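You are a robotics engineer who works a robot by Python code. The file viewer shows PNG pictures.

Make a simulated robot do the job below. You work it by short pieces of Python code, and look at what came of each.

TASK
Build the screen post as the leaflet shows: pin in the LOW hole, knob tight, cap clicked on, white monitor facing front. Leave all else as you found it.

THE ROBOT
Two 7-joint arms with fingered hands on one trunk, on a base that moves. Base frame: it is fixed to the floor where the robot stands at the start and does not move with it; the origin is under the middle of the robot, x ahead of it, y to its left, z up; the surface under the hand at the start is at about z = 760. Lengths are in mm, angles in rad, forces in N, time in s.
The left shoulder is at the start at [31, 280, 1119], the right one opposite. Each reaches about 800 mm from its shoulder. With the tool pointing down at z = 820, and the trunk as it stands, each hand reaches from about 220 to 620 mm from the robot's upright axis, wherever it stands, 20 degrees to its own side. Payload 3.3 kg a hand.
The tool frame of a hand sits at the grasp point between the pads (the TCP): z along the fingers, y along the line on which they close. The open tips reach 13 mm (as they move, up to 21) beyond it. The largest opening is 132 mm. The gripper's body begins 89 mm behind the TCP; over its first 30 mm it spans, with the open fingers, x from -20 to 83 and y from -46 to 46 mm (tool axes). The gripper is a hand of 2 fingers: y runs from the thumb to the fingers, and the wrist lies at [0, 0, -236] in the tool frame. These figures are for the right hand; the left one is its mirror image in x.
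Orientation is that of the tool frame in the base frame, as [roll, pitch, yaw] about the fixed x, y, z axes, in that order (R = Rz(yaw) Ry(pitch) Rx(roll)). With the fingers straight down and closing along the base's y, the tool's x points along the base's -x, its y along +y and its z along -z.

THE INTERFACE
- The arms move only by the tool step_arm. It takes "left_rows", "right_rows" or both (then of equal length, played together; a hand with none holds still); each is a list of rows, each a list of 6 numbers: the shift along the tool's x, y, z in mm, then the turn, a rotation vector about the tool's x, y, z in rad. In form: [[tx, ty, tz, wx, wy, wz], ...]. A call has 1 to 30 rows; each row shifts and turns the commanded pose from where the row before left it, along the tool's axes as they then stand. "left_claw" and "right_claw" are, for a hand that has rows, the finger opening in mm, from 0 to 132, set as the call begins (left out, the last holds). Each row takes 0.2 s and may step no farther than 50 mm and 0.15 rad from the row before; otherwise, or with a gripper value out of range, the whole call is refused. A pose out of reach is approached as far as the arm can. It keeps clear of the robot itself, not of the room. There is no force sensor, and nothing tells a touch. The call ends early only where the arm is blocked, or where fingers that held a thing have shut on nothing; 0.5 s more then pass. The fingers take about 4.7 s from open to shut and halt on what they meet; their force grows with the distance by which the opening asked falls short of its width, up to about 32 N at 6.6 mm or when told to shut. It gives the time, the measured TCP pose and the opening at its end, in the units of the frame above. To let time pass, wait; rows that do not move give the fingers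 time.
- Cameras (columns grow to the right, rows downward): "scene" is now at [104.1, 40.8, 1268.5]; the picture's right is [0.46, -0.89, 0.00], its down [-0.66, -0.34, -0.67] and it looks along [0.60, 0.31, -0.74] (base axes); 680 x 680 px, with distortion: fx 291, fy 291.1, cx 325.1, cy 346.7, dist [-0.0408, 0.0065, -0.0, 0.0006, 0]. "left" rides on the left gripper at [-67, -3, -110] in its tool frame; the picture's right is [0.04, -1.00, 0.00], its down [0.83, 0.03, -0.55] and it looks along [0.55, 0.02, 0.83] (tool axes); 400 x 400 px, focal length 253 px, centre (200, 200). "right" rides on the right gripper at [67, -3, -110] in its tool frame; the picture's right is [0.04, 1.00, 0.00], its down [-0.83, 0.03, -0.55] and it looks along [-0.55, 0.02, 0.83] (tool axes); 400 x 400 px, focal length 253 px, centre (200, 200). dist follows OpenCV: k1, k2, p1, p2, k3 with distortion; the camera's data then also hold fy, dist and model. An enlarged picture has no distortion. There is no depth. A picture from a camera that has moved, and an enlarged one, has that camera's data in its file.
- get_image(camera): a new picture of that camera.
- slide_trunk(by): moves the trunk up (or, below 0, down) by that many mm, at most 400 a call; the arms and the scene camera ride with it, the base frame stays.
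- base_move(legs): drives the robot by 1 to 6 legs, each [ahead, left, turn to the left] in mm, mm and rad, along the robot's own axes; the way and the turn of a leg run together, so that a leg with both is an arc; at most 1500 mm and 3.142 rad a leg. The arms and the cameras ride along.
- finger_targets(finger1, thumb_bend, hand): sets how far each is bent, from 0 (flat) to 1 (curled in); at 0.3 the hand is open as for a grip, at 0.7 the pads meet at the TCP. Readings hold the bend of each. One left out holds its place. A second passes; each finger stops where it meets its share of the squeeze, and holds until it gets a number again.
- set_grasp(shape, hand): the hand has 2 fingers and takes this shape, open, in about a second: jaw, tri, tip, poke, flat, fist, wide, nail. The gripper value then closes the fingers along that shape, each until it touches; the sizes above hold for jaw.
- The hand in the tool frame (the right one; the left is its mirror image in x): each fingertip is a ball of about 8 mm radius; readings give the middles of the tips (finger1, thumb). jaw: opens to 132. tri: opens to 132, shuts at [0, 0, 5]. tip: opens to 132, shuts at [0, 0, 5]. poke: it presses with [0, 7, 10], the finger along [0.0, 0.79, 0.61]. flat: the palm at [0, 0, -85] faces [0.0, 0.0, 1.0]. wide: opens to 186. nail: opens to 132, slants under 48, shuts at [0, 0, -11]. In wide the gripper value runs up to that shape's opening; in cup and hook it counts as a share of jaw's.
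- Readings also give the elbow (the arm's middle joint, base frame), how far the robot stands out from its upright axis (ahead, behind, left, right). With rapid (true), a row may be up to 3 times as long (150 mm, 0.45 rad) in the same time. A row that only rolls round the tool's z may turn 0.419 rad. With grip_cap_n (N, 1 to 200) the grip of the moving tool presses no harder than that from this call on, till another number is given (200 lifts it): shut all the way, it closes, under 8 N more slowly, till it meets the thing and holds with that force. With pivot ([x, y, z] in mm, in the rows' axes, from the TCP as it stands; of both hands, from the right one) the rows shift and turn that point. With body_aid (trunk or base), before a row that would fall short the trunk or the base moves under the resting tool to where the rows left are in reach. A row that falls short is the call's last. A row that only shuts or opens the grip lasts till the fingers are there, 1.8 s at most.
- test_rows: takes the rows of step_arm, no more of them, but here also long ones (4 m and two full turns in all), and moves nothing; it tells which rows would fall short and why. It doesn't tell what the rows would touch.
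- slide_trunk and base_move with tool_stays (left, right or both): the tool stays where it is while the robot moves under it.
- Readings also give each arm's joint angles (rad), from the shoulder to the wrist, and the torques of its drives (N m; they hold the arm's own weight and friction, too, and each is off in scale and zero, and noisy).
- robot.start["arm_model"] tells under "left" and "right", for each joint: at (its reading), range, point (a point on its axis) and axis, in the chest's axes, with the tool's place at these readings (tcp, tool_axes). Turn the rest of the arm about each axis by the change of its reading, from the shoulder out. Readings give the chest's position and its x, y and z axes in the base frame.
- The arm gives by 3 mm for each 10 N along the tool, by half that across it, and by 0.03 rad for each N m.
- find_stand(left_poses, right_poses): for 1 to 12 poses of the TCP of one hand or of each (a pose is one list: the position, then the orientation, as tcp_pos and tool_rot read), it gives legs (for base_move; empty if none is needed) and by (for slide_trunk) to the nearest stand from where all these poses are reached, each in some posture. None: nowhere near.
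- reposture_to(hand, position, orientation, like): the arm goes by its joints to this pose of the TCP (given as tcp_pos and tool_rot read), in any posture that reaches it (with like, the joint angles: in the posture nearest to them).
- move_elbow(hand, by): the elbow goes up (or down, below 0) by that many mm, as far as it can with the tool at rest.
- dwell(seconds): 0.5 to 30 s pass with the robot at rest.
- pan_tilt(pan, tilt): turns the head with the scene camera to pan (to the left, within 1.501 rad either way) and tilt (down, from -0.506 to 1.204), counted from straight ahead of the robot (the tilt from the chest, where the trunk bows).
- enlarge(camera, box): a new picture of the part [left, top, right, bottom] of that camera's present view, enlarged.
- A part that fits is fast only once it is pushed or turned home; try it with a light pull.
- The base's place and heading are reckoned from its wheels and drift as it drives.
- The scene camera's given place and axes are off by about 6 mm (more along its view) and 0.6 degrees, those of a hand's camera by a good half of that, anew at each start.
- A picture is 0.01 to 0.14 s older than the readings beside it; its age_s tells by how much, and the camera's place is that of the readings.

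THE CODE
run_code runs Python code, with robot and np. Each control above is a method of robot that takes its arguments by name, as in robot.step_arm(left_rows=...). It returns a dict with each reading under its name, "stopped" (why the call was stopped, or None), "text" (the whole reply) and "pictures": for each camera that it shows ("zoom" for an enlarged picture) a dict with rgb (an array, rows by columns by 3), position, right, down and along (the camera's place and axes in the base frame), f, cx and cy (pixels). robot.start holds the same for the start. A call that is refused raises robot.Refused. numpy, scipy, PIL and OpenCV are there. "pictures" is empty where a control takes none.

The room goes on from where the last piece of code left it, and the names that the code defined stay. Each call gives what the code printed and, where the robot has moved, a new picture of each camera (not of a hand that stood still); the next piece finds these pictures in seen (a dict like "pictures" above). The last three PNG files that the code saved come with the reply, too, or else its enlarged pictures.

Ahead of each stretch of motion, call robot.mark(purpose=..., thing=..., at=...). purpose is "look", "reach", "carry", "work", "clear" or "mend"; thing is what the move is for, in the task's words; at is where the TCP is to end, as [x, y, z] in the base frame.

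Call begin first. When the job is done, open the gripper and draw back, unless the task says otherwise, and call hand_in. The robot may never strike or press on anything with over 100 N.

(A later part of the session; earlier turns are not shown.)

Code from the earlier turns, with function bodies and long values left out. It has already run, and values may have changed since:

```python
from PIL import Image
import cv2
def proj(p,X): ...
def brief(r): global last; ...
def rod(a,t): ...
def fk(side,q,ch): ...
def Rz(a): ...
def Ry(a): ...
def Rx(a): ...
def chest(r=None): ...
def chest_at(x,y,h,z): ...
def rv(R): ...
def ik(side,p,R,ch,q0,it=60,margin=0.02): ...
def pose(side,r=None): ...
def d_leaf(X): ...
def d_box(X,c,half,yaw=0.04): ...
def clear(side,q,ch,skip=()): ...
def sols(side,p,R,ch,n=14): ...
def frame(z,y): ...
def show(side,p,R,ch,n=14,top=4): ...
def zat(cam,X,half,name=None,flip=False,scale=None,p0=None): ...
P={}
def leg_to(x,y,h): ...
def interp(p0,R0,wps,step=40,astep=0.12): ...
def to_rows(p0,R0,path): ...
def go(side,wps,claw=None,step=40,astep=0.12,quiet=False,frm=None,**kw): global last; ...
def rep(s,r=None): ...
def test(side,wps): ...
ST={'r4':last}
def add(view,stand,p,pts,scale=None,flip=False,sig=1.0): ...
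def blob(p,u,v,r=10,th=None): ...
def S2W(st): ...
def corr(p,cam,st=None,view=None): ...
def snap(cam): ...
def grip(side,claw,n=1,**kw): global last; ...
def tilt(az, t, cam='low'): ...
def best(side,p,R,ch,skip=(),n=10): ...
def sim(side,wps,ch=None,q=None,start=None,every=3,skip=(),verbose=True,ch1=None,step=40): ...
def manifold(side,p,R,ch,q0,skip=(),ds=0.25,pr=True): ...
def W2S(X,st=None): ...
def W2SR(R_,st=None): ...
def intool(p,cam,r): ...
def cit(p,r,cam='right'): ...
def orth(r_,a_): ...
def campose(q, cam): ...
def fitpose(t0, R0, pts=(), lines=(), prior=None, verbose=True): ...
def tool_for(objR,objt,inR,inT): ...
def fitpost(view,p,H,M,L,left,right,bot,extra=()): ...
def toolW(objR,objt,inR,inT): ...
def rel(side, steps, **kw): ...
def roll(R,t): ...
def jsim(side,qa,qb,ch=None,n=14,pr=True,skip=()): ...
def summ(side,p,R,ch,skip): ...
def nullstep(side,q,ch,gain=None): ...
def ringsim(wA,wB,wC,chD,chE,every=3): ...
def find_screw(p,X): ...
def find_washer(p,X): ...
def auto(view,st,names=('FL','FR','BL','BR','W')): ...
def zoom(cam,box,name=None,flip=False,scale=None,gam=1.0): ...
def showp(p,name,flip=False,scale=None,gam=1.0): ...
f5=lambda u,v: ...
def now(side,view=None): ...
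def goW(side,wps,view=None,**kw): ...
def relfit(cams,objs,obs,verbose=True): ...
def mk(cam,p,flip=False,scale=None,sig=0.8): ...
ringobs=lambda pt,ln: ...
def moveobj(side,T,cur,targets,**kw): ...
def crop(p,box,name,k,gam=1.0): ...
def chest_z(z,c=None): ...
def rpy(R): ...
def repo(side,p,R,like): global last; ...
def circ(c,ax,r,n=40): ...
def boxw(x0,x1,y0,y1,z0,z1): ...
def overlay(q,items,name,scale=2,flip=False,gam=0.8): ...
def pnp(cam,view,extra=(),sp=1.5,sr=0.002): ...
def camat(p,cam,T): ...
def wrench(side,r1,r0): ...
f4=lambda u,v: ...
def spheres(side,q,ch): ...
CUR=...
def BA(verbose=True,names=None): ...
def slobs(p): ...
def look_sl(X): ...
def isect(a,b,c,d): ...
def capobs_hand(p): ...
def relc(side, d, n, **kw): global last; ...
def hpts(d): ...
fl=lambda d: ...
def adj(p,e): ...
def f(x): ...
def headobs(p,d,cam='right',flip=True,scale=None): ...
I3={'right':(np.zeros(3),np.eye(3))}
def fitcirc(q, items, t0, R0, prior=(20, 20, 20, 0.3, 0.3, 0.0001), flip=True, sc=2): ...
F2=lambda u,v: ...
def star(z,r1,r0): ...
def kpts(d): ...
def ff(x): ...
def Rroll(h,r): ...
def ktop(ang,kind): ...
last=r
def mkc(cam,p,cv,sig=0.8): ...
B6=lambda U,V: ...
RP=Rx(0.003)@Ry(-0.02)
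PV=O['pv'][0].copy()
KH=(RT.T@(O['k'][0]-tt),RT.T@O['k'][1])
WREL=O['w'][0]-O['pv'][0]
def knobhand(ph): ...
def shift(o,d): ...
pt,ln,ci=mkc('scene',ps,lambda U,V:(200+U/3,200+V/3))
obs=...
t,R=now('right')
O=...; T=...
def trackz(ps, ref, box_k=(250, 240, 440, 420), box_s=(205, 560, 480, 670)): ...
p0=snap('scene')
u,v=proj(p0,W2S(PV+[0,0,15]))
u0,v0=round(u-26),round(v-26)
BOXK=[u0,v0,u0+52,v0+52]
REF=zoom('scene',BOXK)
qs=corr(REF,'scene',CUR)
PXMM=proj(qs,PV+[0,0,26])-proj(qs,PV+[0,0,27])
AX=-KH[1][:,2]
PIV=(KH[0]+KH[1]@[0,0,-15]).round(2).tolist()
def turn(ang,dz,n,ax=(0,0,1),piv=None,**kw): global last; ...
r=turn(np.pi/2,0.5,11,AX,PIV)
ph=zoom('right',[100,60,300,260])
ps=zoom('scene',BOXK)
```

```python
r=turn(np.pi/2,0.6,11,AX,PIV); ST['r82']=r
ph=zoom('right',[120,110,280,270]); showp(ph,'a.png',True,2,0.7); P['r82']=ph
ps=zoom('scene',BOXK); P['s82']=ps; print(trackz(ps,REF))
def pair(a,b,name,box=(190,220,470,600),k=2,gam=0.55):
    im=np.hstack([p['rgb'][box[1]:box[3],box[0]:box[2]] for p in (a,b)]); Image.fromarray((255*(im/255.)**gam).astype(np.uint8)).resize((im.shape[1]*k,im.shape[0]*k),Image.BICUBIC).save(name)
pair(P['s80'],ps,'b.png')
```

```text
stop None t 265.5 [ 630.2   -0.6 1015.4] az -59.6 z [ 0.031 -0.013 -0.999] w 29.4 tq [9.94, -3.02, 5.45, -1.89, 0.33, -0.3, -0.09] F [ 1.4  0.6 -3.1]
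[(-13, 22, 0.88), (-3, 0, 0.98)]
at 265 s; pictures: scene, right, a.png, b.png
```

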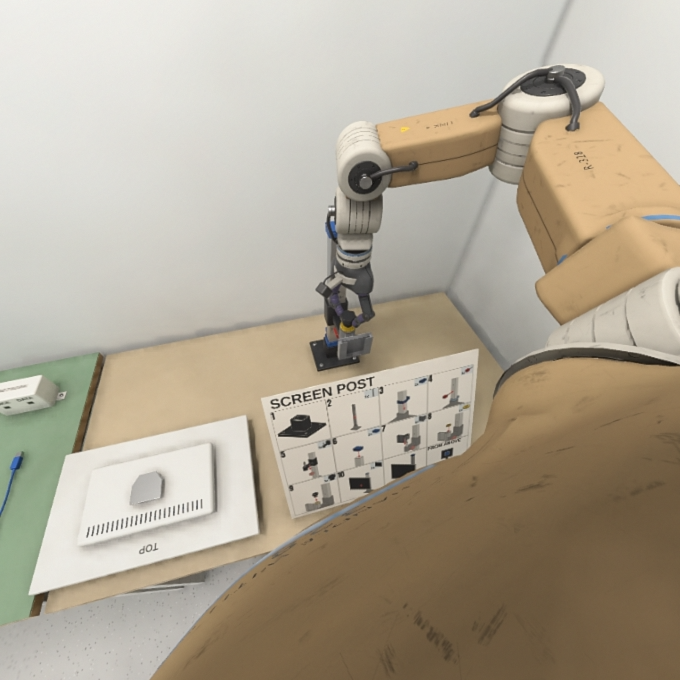

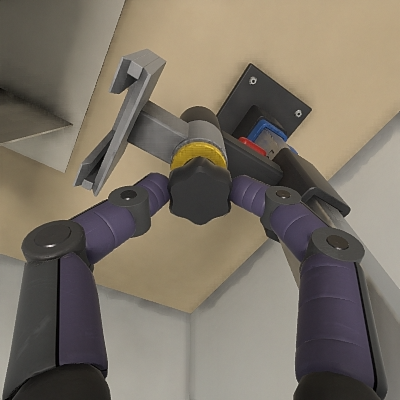

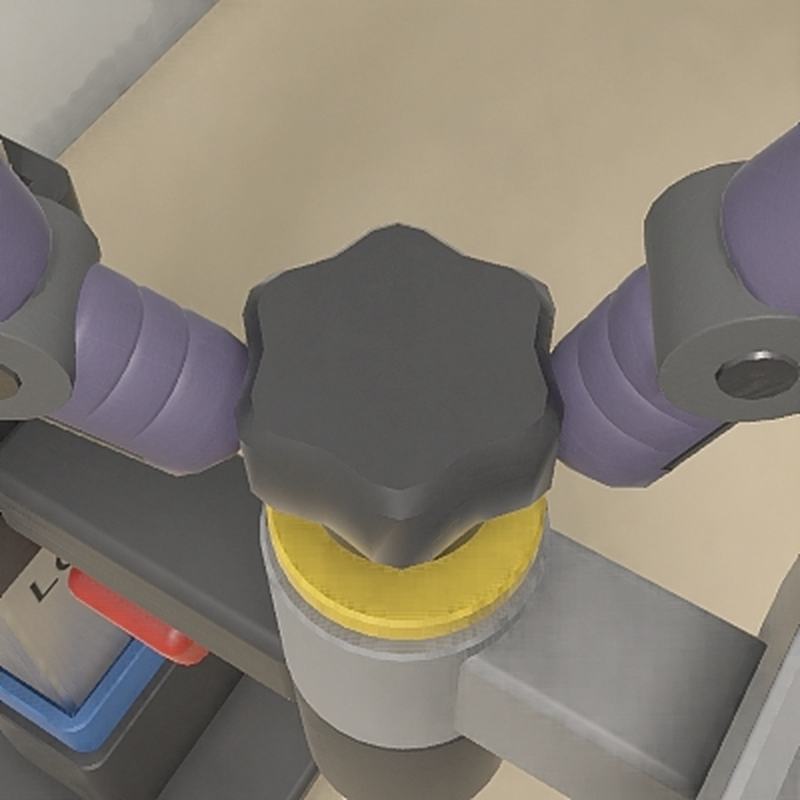

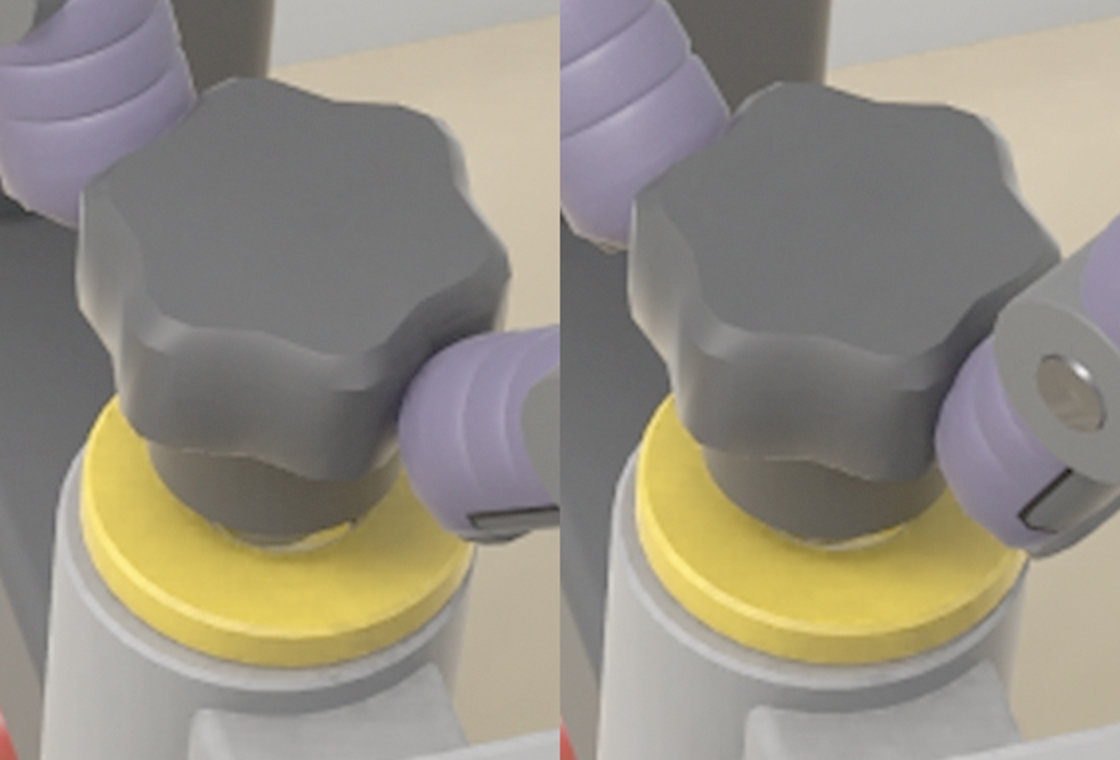

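```python
r=turn(0,-3.0,2,AX)
ps=zoom('scene',BOXK); P['s83']=ps; print(trackz(ps,P['s82'],(260,265,400,440)))
pair(P['s82'],ps,'b.png')
```

```text
stop None t 266.3 [ 632.7   -2.5 1016.5] az -59.6 z [ 0.032 -0.014 -0.999] w 29.3 tq [11.28, -2.05, 5.5, -1.49, 0.22, -0.35, -0.04] F [ 1.4  0.2 -0.9]
[(0, 1, 0.99), (0, 0, 0.99)]
at 266 s; pictures: scene, b.png
```

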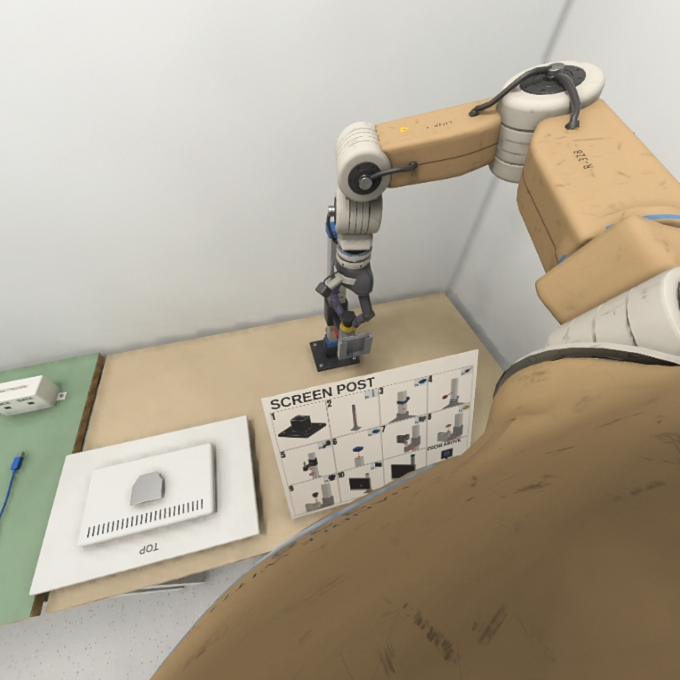

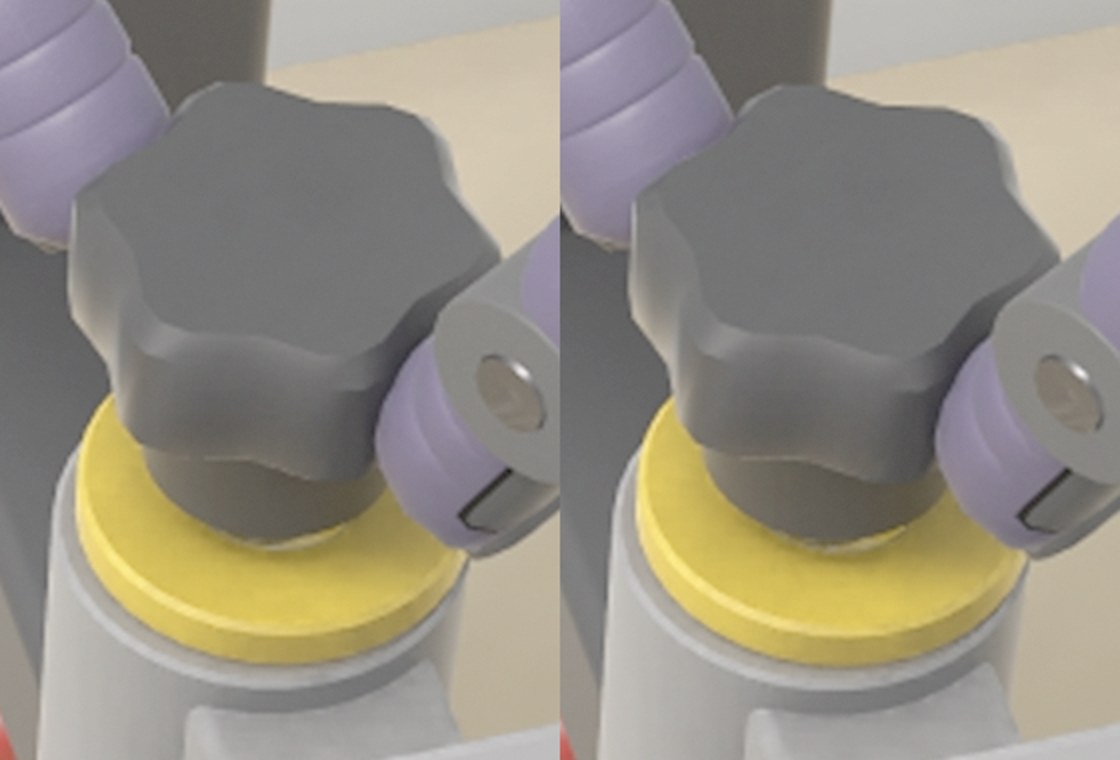

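```python
r=turn(0,-3.0,2,AX)
ps=zoom('scene',BOXK); P['s84']=ps; print(trackz(ps,P['s82'],(260,265,400,440)))
pair(P['s82'],ps,'b.png')
```

```text
stop None t 267.2 [ 633.1   -0.4 1017.6] az -59.6 z [ 0.031 -0.01  -0.999] w 27.5 tq [12.34, -2.23, 6.17, -1.51, -0.02, -0.12, -0.06] F [ 0.1 -0.4  3.4]
[(2, -2, 0.98), (0, -4, 0.98)]
at 267 s; pictures: scene, b.png
```

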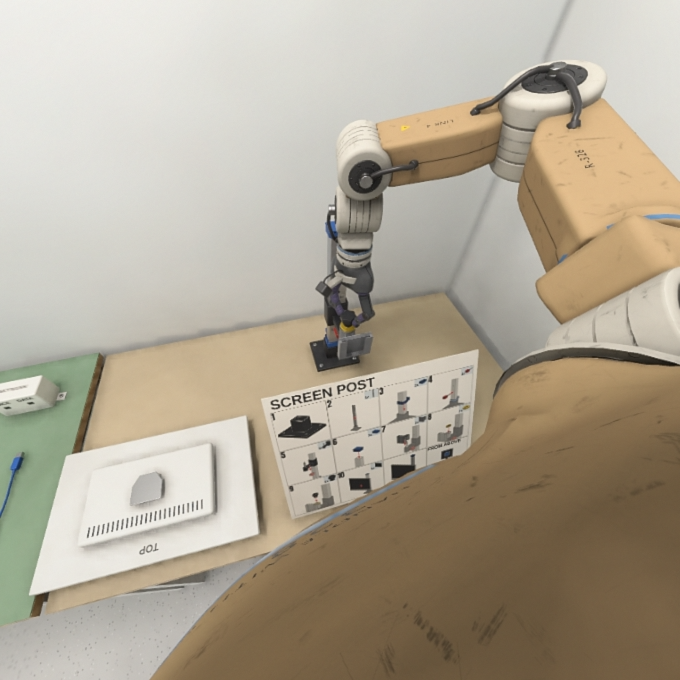

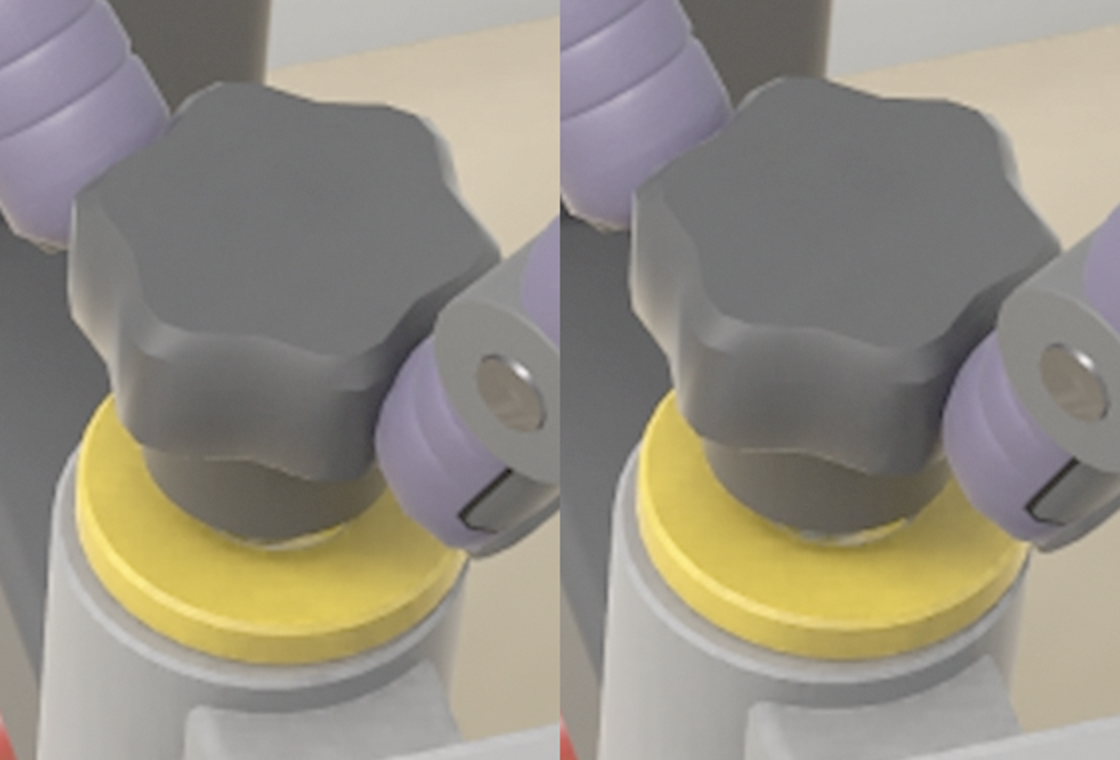

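```python
r=robot.step_arm(right_rows=[[0,0,1.3,0,0,0]]*2); last=r
r=grip('right',52)
r=robot.step_arm(right_rows=[[-0.3,-0.3,0,-0.005,0.016,-0.1]]+[[0,0,0,0,0,-(np.pi-0.1)/10]]*10); last=r; t,R=now('right'); print(r['stopped'],t,R[:,2],r['right_joint torques']); ST['r85']=r
ph=zoom('right',[120,110,280,270]); showp(ph,'a.png',True,2,0.7); P['r85']=ph
ps=zoom('scene',BOXK); P['s85']=ps; print(trackz(ps,P['s82'],(260,265,400,440)))
showp(ps,'b.png',False,1,0.6)
```

```text
stop None w 51.9 [[0.1, 34.1, 4.2], [0.5, -34.5, 5.5]] [0.54, 0.54]
None [ 631.056   -1.282 1017.076] [ 0.029  0.005 -1.   ] [11.0, -3.34, 5.27, -1.73, 0.05, 0.03, -0.09]
[(7, 1, 0.9), (4, 1, 0.97)]
at 272 s; pictures: scene, right, a.png, b.png
```

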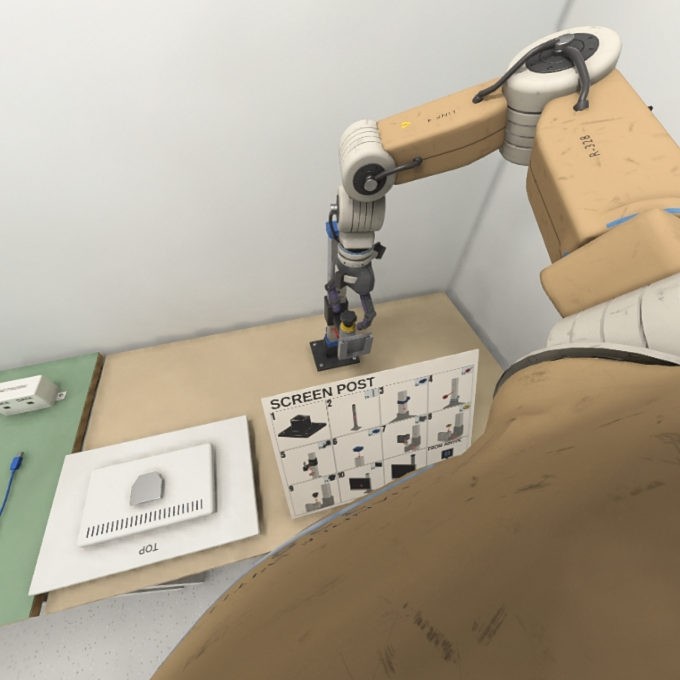

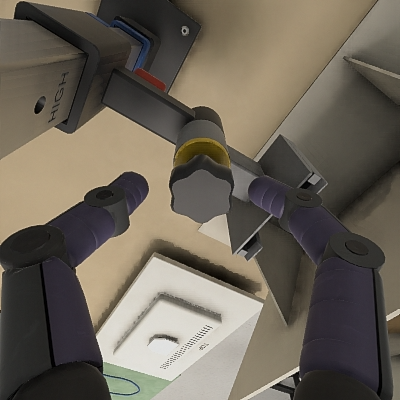

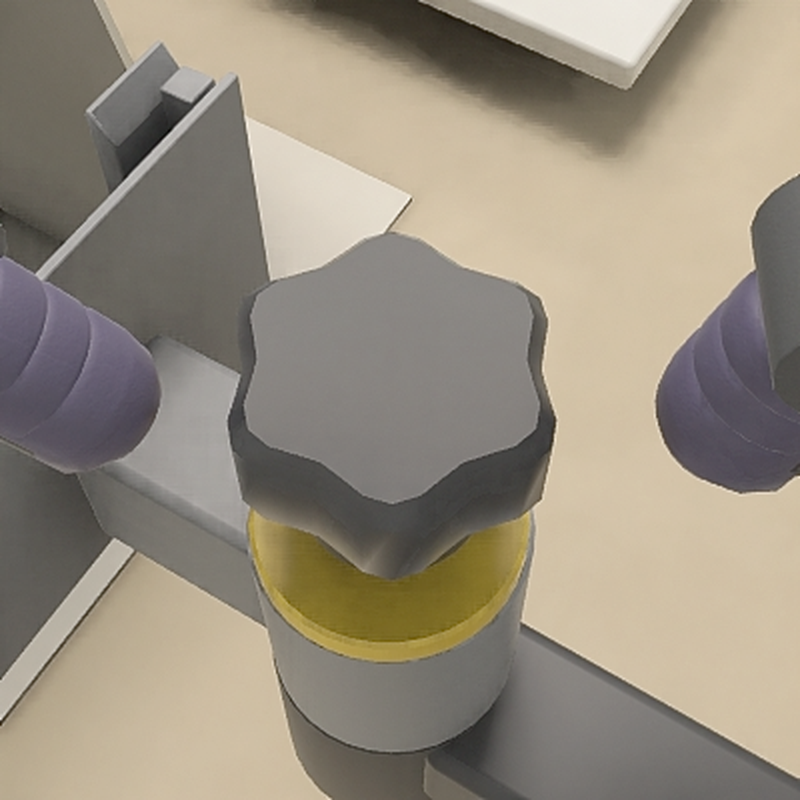

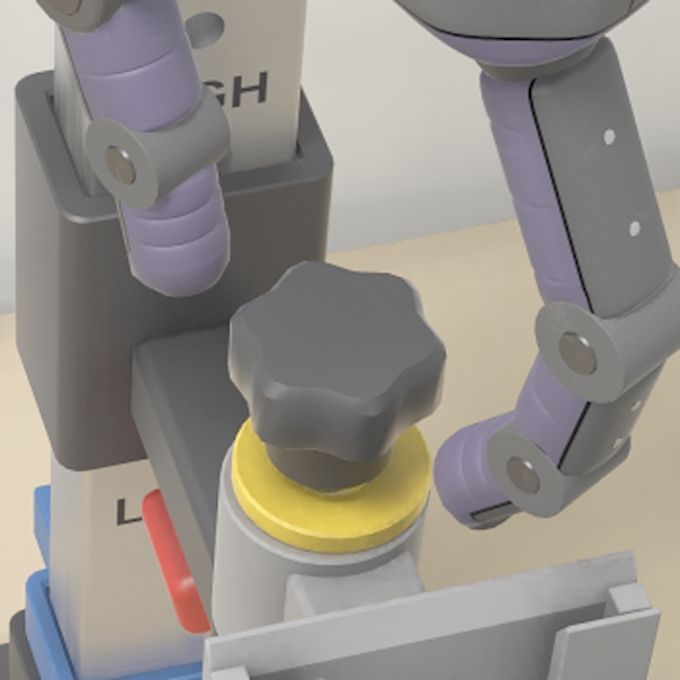

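```python
def subtrack(ps,ref,boxes):
    out=[]
    for b in boxes:
        a=cv2.cvtColor(ref['rgb'],cv2.COLOR_RGB2GRAY).astype(np.float32)[b[1]:b[3],b[0]:b[2]]; g=cv2.cvtColor(ps['rgb'],cv2.COLOR_RGB2GRAY).astype(np.float32)
        m=cv2.matchTemplate(g,a,cv2.TM_CCOEFF_NORMED); _,v,_,l=cv2.minMaxLoc(m); x,y=l
        try:
            dx=0.5*(m[y,x-1]-m[y,x+1])/(m[y,x-1]-2*m[y,x]+m[y,x+1]); dy=0.5*(m[y-1,x]-m[y+1,x])/(m[y-1,x]-2*m[y,x]+m[y+1,x])
        except Exception: dx=dy=0
        out.append((x+dx-b[0],y+dy-b[1],v))
    return np.array(out)
BXS=[(240,255,440,410),(212,500,425,570),(200,620,270,675)]
def sink():
    global ps
    ps=zoom('scene',BOXK); o=subtrack(ps,P['s85'],BXS); d=(o[0,1]-o[1,1])/4.345; print('   track',o.round(1).tolist(),'sunk',round(d,2)); return d
def stroke(shift=(0,0,0.6),ang=np.pi,n=12,cap=12):
    global last
    r=robot.step_arm(right_rows=[[*map(float,shift),0,0,0],[0]*6,[0]*6,[0]*6,[0]*6],right_claw=0,grip_cap_n=cap); last=r; print('closed',r['right_gripper_width'],r['right_joint torques'][6],r['stopped'])
    if not 26<r['right_gripper_width']<33.5: r=grip('right',0)
    return turn(ang,0,n)
def back(ang=np.pi,n=9):
    global last
    grip('right',52); r=robot.step_arm(right_rows=[[0,0,0,0,0,-ang/n]]*n); last=r; return r
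for i in range(2):
    r=stroke((0,0.7,1.3) if i==0 else (0,0,0.7))
    if abs(r['right_joint torques'][6]+0.08)>0.12 or r['stopped']: break
    back(); d=sink()
    if d>2.2: break
ph=zoom('right',[120,110,280,270]); showp(ph,'a.png',True,2,0.7)
ps=zoom('scene',BOXK); pair(P['s85'],ps,'b.png')
```

```text
closed 29.5 -0.09 None
stop None t 276.5 [ 631.5   -2.3 1014.1] az -59.7 z [ 0.026  0.001 -1.   ] w 29.1 tq [12.69, -2.81, 6.51, -1.25, 0.07, -0.04, -0.1] F [-0.2 -0.   4.5]
stop None w 51.2 [[-0.6, 34.1, 6.0], [-0.5, -34.0, 5.0]] [0.54, 0.54]
   track [[2.3, 6.2, 1.0], [1.7, 3.5, 1.0], [2.6, 2.8, 1.0]] sunk 0.62
closed 29.4 -0.13 None
stop None t 285.5 [ 631.9   -2.8 1013.9] az -59.7 z [ 0.029  0.001 -1.   ] w 29.0 tq [11.4, -2.35, 6.23, -1.16, 0.06, 0.21, -0.1] F [-1.2  0.2  2.4]
stop None w 52.0 [[-0.2, 34.6, 4.7], [0.4, -34.3, 5.4]] [0.54, 0.54]
   track [[0.3, 7.2, 1.0], [1.0, 2.6, 1.0], [1.6, 2.2, 1.0]] sunk 1.06
at 289 s; pictures: scene, a.png, b.png
```

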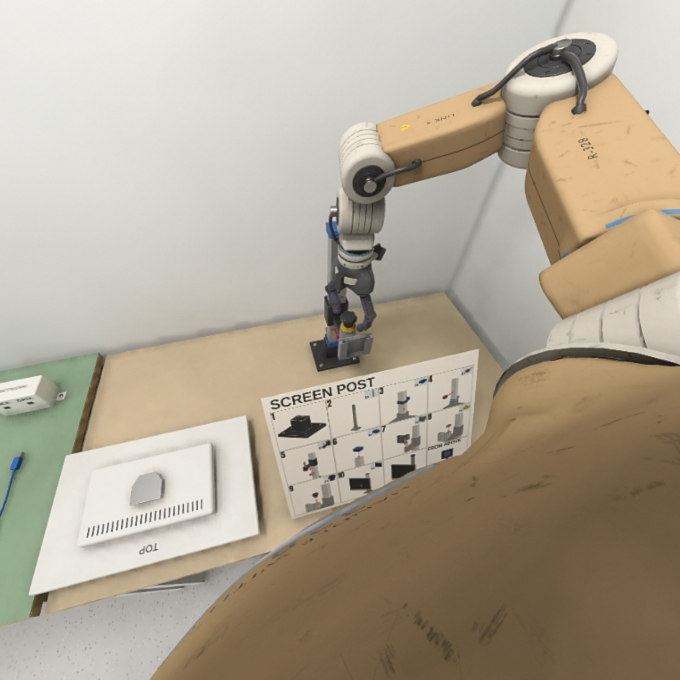

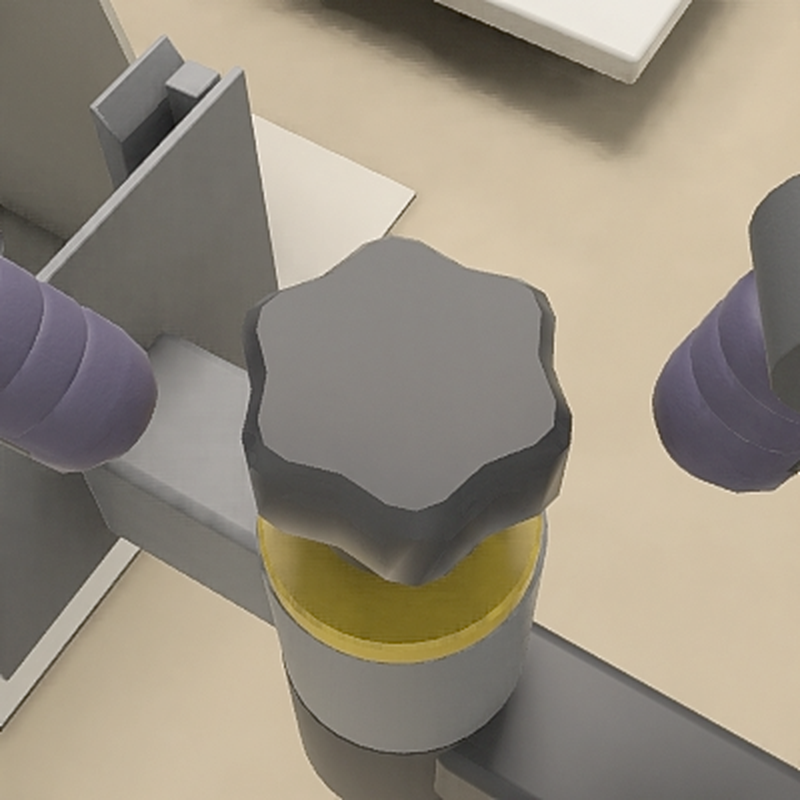

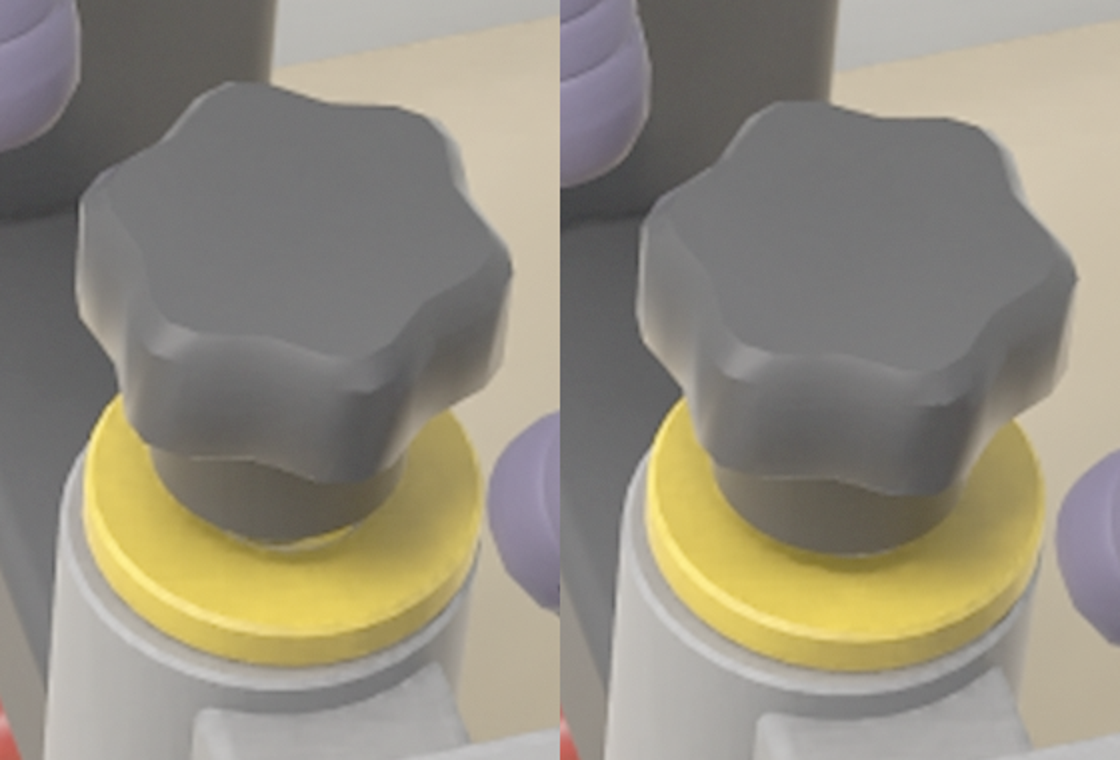

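```python
from scipy.ndimage import map_coordinates
from scipy.optimize import minimize
def starfit(ph,z=-2.5):
    qt=camat(ph,'right',I3); g=cv2.GaussianBlur(cv2.cvtColor(ph['rgb'],cv2.COLOR_RGB2GRAY).astype(np.float32),(0,0),1.0); g=np.log(g+5)
    a=np.linspace(0,2*np.pi,144,endpoint=False); rr=14.9+1.25*np.cos(6*a)
    def sc(x):
        v=[]
        for e in (-0.5,0.5):
            X=np.column_stack([x[0]+(rr+e)*np.cos(a+x[3]/15),x[1]+(rr+e)*np.sin(a+x[3]/15),x[2]+0*a]); uv=proj(qt,X); v.append(map_coordinates(g,[uv[:,1]-.5,uv[:,0]-.5],order=1))
        return -np.minimum(np.abs(v[0]-v[1]),0.35).mean()+1e-3*(x[2]-z)**2
    best=min(([dx,dy,z,s] for dx in np.arange(-3,3.1,.5) for dy in np.arange(-3,3.1,.5) for s in np.arange(-7.5,7.6,1.5)),key=sc)
    s=minimize(sc,best,method='Nelder-Mead',options=dict(initial_simplex=np.array([best]+[np.array(best)+0.4*np.eye(4)[i] for i in range(4)]),xatol=.02,fatol=1e-5)); x=s.x
    return x[:3],x[3]/15,-s.fun
for k in ('r79','r80','r85'): print(k,starfit(P[k]))
c,sp,v=starfit(ph); print(c,sp,v)
def stroke(shift=(0,0,0.6),ang=np.pi,n=12,cap=12,pre=0.0):
    global last
    r=robot.step_arm(right_rows=[[*map(float,shift),0,0,float(pre)]]+[[0]*6]*3,right_claw=0,grip_cap_n=cap); last=r; print('closed',r['right_gripper_width'],r['right_joint torques'][6],r['stopped'])
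    if not 26<r['right_gripper_width']<32: r=grip('right',0)
    return turn(ang,0,n)
if -0.16<sp<-0.05:
  for i in range(4):
    pre=float(np.clip(sp,-0.12,0.12)); r=stroke((0,0,1.6 if i==0 else 0.7),np.pi+0.05,pre=pre)
    if abs(r['right_joint torques'][6]+0.09)>0.12 or r['stopped']: break
    back(np.pi+0.05); d=sink(); ph=zoom('right',[120,110,280,270]); c,sp,v=starfit(ph); print('   star',c.round(1),round(sp,3),round(v,2))
ph=zoom('right',[120,110,280,270]); showp(ph,'a.png',True,2,0.7)
ps=zoom('scene',BOXK); pair(P['s85'],ps,'b.png')
```

```text
r79 (array([-1.136, -0.055, -2.429]), np.float64(-0.0028739384212041114), np.float64(0.34345896184839014))
r80 (array([-2.017,  0.042, -2.633]), np.float64(-0.009549933621575442), np.float64(0.34431133160775795))
r85 (array([-0.995,  0.584, -2.185]), np.float64(-0.026745978326067472), np.float64(0.34440221719374625))
[-0.077 -0.562 -2.614] -0.10252178193005995 0.3409942864449333
closed 30.1 -0.07 None
stop None t 293.0 [ 631.7   -2.  1012.7] az -56.8 z [ 0.028 -0.005 -1.   ] w 29.6 tq [11.09, -3.61, 6.6, -0.89, 0.09, 0.43, -0.03] F [-2.1  0.5  3.1]
stop None w 51.5 [[-0.5, 33.7, 6.1], [0.5, -35.0, 3.6]] [0.54, 0.54]
   track [[0.0, 9.1, 1.0], [0.6, 1.6, 1.0], [1.2, 1.3, 1.0]] sunk 1.72
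   star [-0.4 -0.5 -4.2] 0.036 0.34
closed 28.9 -0.1 None
stop None t 300.6 [ 632.    -2.3 1012.2] az -59.0 z [ 0.029 -0.004 -1.   ] w 29.5 tq [11.51, -2.52, 6.12, -0.51, 0.18, 0.63, -0.08] F [-2.8  0.9  2.7]
stop None w 52.3 [[-0.4, 33.1, 4.8], [-0.6, -34.3, 4.3]] [0.54, 0.54]
   track [[0.3, 13.3, 1.0], [1.1, 3.0, 1.0], [1.7, 2.6, 1.0]] sunk 2.37
   star [-1.1 -0.3 -4.1] -0.007 0.34
closed 28.8 -0.1 None
stop None t 308.0 [ 631.    -1.1 1010.7] az -58.5 z [ 0.029  0.002 -1.   ] w 27.8 tq [11.77, -3.16, 6.63, -0.72, 0.21, 0.03, -0.04] F [-0.4  0.6  2.9]
stop None w 53.1 [[0.4, 34.1, 5.8], [0.1, -35.4, 5.3]] [0.54, 0.54]
   track [[-0.6, 15.2, 1.0], [0.3, 2.2, 1.0], [1.0, 2.0, 1.0]] sunk 2.97
   star [-0.4 -0.7 -4.3] 0.04 0.34
closed 30.7 -0.12 None
stop None t 316.1 [ 631.8   -2.3 1011. ] az -60.7 z [ 0.027  0.001 -1.   ] w 30.4 tq [12.55, -3.38, 7.2, -0.36, 0.25, 0.28, -0.03] F [-1.5  0.9  5.6]
stop None w 52.0 [[-0.1, 34.3, 5.4], [-0.5, -33.2, 3.7]] [0.54, 0.54]
   track [[0.5, 13.8, 1.0], [1.1, -1.5, 0.9], [1.8, -2.0, 1.0]] sunk 3.52
   star [-1.1 -0.4 -3.7] 0.028 0.34
at 320 s; pictures: scene, right, a.png, b.png
```

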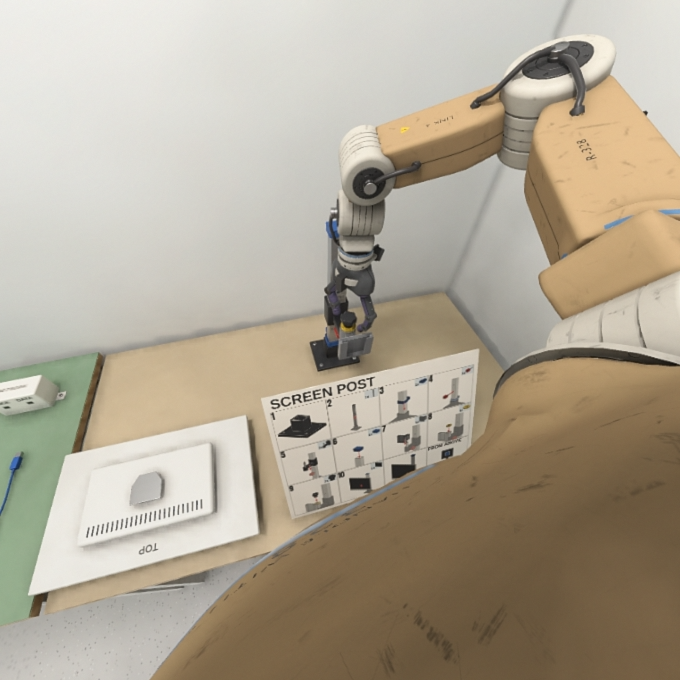

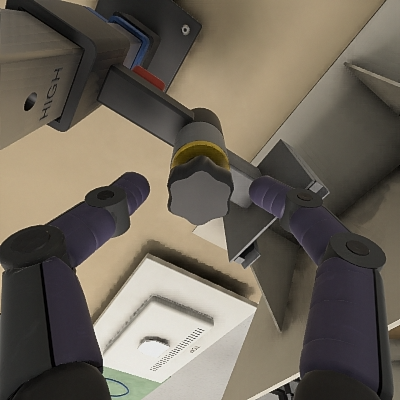

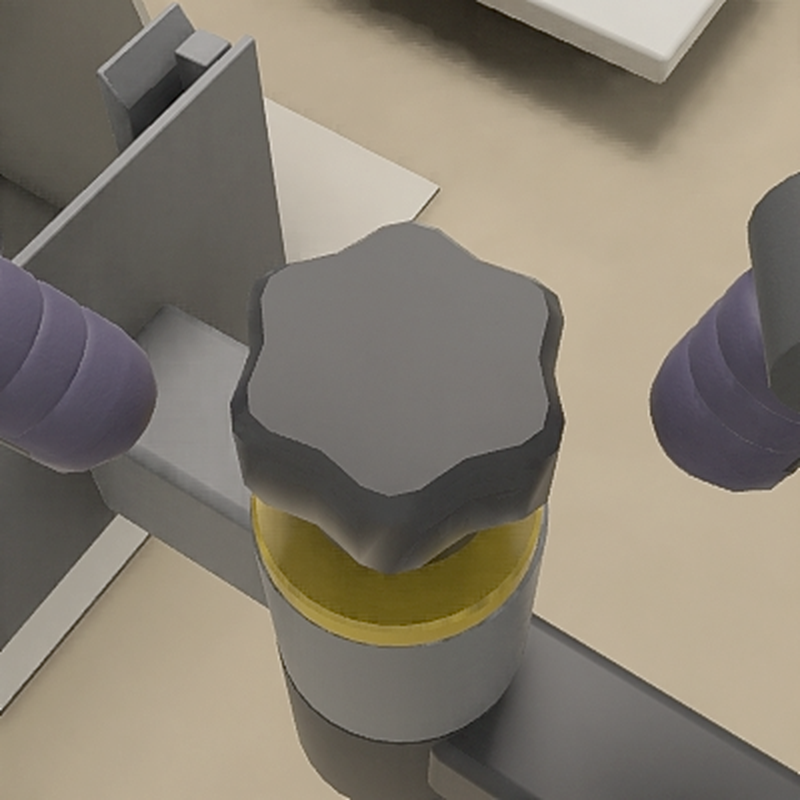

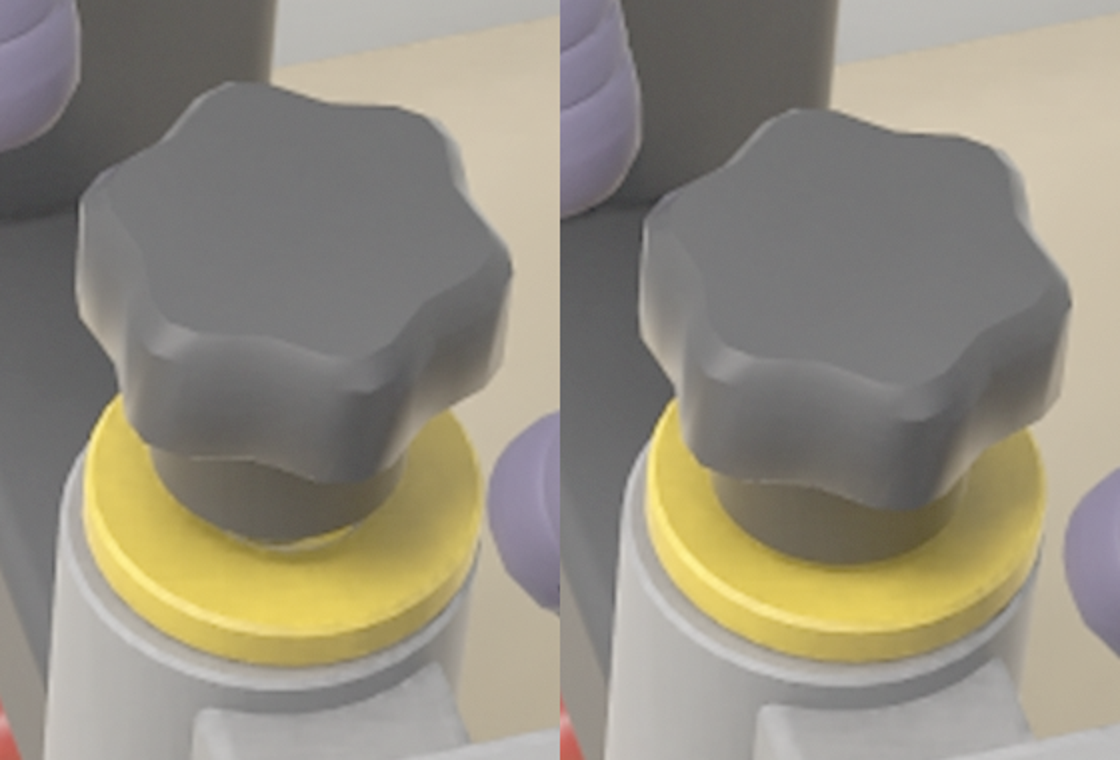

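```python
P['s86']=ps
bx={'H':(235,68,275,110),'sleeveL':(10,60,100,230),'sleeveB':(15,330,125,475),'L':(105,490,140,532),'pin':(138,485,200,635),'ring':(20,565,150,680),'wall':(400,150,520,240),'plate':(200,620,270,675)}
for k in ('s78','s80','s86'):
    print(k,{n:v.round(1).tolist() for n,v in zip(bx,subtrack(P[k],P['s85'],list(bx.values())))})
Image.fromarray(np.hstack([P['s85']['rgb'],ps['rgb']])).save('a.png')
```

```text
s78 {'H': [137.7, 368.2, 0.5], 'sleeveL': [-1.3, -1.4, 0.9], 'sleeveB': [-1.3, -0.7, 1.0], 'L': [-0.5, -0.3, 1.0], 'pin': [-2.0, -0.8, 1.0], 'ring': [0.0, 0.0, 1.0], 'wall': [21.3, -27.2, 0.9], 'plate': [-1.2, -1.1, 1.0]}
s80 {'H': [-0.9, -0.2, 0.9], 'sleeveL': [-1.7, -0.3, 0.9], 'sleeveB': [-1.8, -0.6, 1.0], 'L': [-1.0, -0.4, 1.0], 'pin': [-2.3, -0.4, 1.0], 'ring': [-0.9, -0.6, 1.0], 'wall': [-0.0, -0.4, 0.9], 'plate': [-1.8, 0.4, 1.0]}
s86 {'H': [0.6, -2.1, 1.0], 'sleeveL': [0.6, -2.0, 0.9], 'sleeveB': [0.3, -2.0, 1.0], 'L': [0.5, -1.7, 1.0], 'pin': [2.8, -1.5, 1.0], 'ring': [0.2, -1.5, 1.0], 'wall': [-2.0, -1.6, 1.0], 'plate': [1.8, -2.0, 1.0]}
at 320 s; pictures: a.png
```

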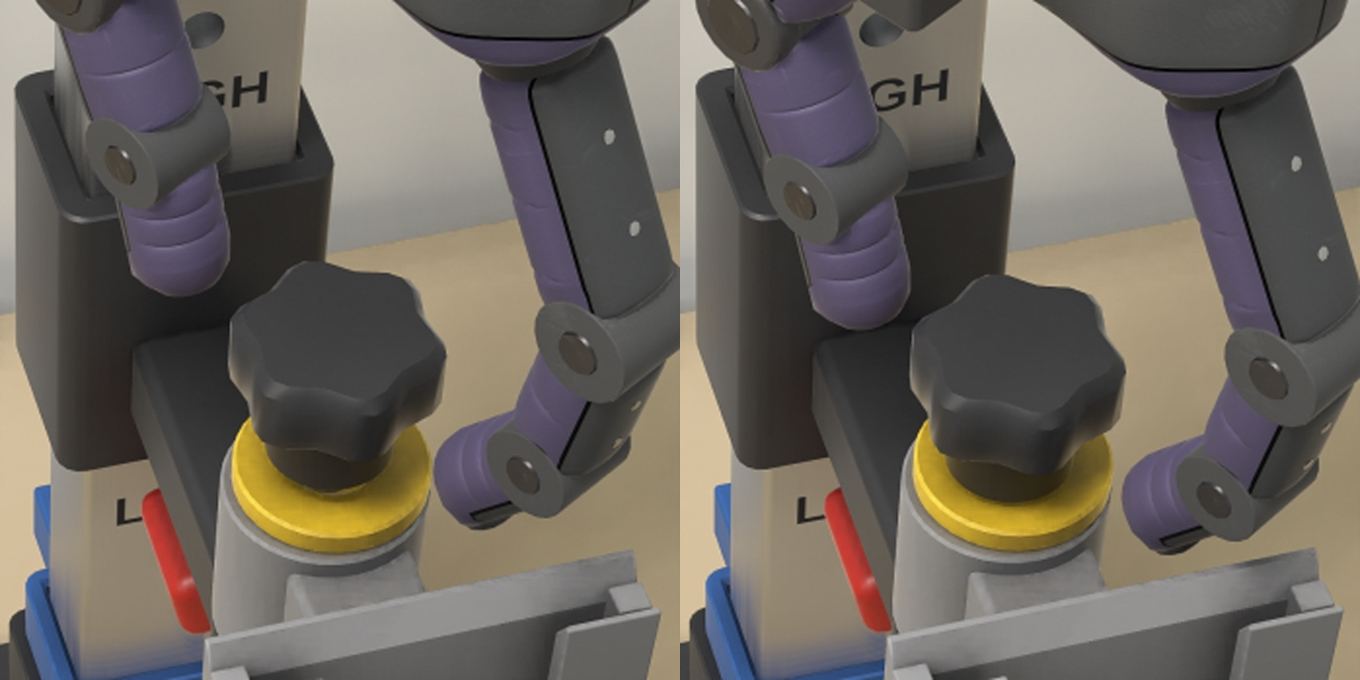

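```python
def stroke(shift=(0,0,0.6),ang=np.pi,n=12,cap=12,pre=0.0,up=0.0):
    global last
    r=robot.step_arm(right_rows=[[0,0,-up,0,0,float(pre)]]+[[0]*6]*3+[[*map(float,shift),0,0,0]],right_claw=0,grip_cap_n=cap); last=r; print('closed',r['right_gripper_width'],r['right_joint torques'][6],r['stopped'])
    if not 26<r['right_gripper_width']<32: r=grip('right',0)
    return turn(ang,0,n)
d0=3.52
for i in range(2):
    pre=float(np.clip(sp,-0.12,0.12)); r=stroke((0,0,1.6),np.pi+0.03,pre=pre,up=1.0)
    ps=zoom('scene',BOXK); o=subtrack(ps,P['s85'],BXS); print(o.round(1).tolist())
    if abs(r['right_joint torques'][6]+0.07)>0.12 or r['stopped'] or abs(o[2,0]-o[1,0])>4: break
    back(np.pi+0.03); d=sink(); ph=zoom('right',[120,110,280,270]); c,sp,v=starfit(ph); print('   star',c.round(1),round(sp,3),round(v,2))
    if d-d0<0.4 or abs(sp)>0.12: break
    d0=d
ph=zoom('right',[120,110,280,270]); showp(ph,'a.png',True,2,0.7)
ps=zoom('scene',BOXK); showp(ps,'b.png',False,1,0.6)
```

```text
closed 30.0 -0.14 None
stop None t 324.4 [ 630.5   -2.1 1009.5] az -60.9 z [ 0.026 -0.002 -1.   ] w 29.7 tq [10.48, -2.4, 5.61, -1.15, -0.23, 0.21, 0.1] F [-1.3 -0.7  0.8]
[[-3.9, 14.8, 0.8], [0.6, 1.0, 0.8], [1.2, -0.3, 1.0]]
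at 324 s; pictures: scene, right, a.png, b.png
```

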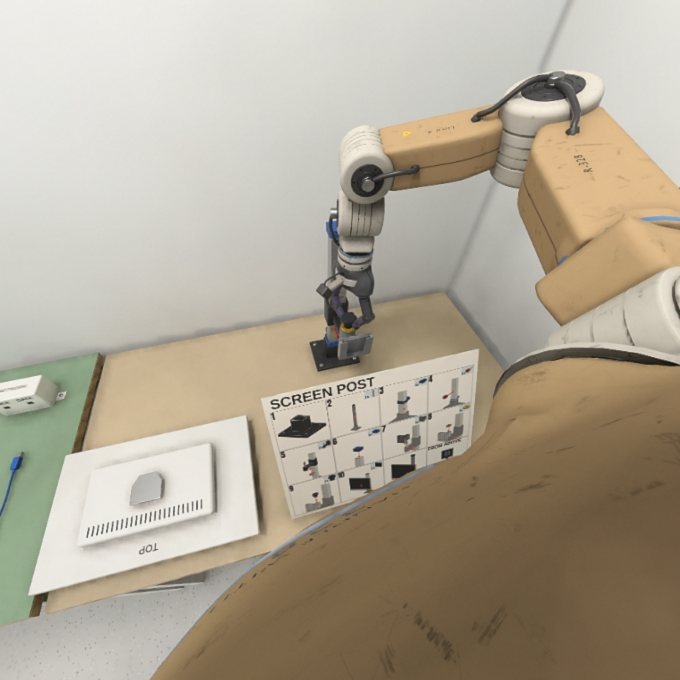

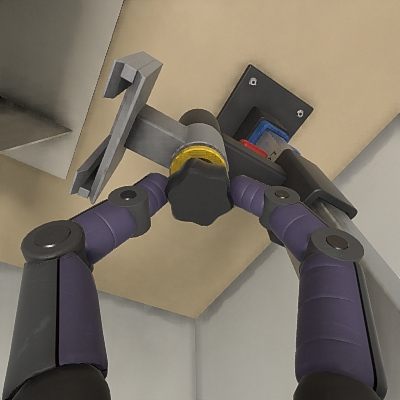

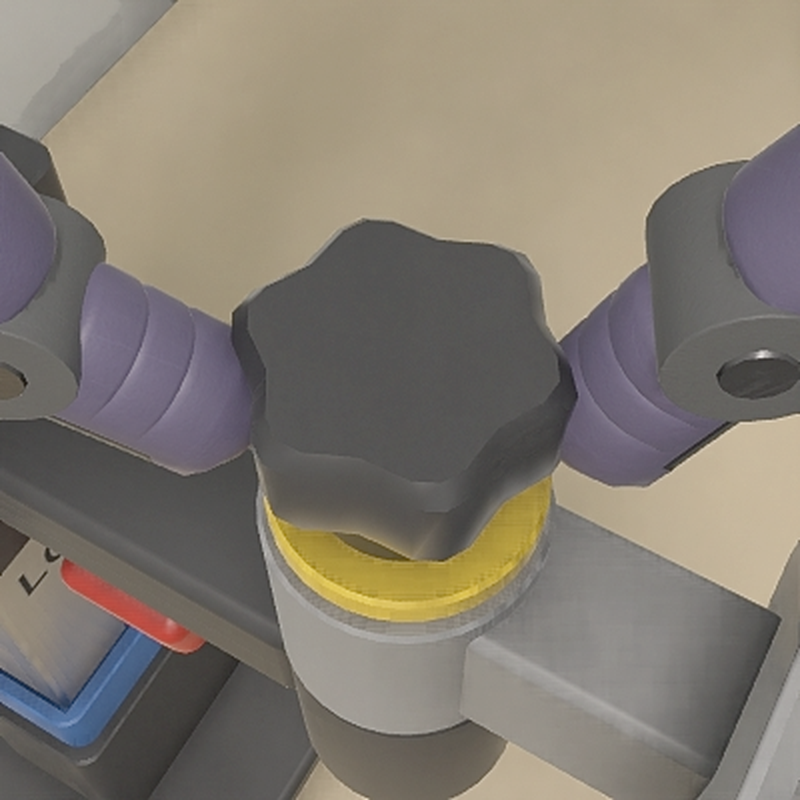

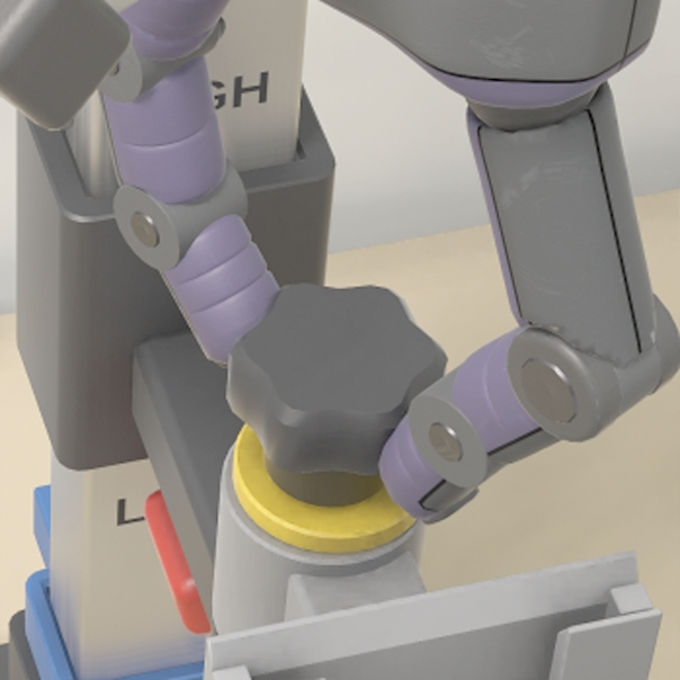

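```python
def kaz():
    global ph
    ph=zoom('right',[120,110,280,270]); c,sp,v=starfit(ph,-4); t,R=now('right'); az=np.degrees(np.arctan2(-R[1,0],-R[0,0])); print('   star',c.round(1),'lag deg',np.degrees(sp).round(1),'q',round(v,2),'knob az mod 60',((az-np.degrees(sp))%60).round(1)); return sp
kaz()
r=grip('right',0,n=2,grip_cap_n=200); print(r['right_joint torques'],r['right_joint angles']); kaz()
r=turn(0.15,0,3); kaz()
showp(ph,'a.png',True,2,0.7)
ps=zoom('scene',BOXK); showp(ps,'b.png',False,1,0.6); print(subtrack(ps,P['s85'],BXS).round(1).tolist())
```

```text
star [-0.8 -0.5 -5.5] lag deg -15.1 q 0.26 knob az mod 60 14.2
stop None w 29.0 [[-0.5, 21.0, 4.7], [0.3, -21.0, 4.3]] [0.62, 0.61]
[11.36, -2.13, 5.73, -1.35, -0.12, 0.06, 0.09] [1.866, 0.878, -2.033, 1.787, -1.292, 0.101, 2.403]
   star [-0.9 -0.2 -5.7] lag deg -14.6 q 0.25 knob az mod 60 13.8
stop None t 326.1 [ 631.3   -1.1 1010.3] az -68.8 z [ 0.024  0.002 -1.   ] w 29.1 tq [10.64, -2.2, 5.55, -1.53, -0.37, 0.11, 0.16] F [-1.  -1.3  1.2]
   star [-0.6 -0.1 -6.2] lag deg -15.2 q 0.24 knob az mod 60 6.4
[[-2.7, 16.1, 0.8], [-0.7, 0.2, 0.8], [-2.2, -2.9, 1.0]]
at 326 s; pictures: scene, right, a.png, b.png
```

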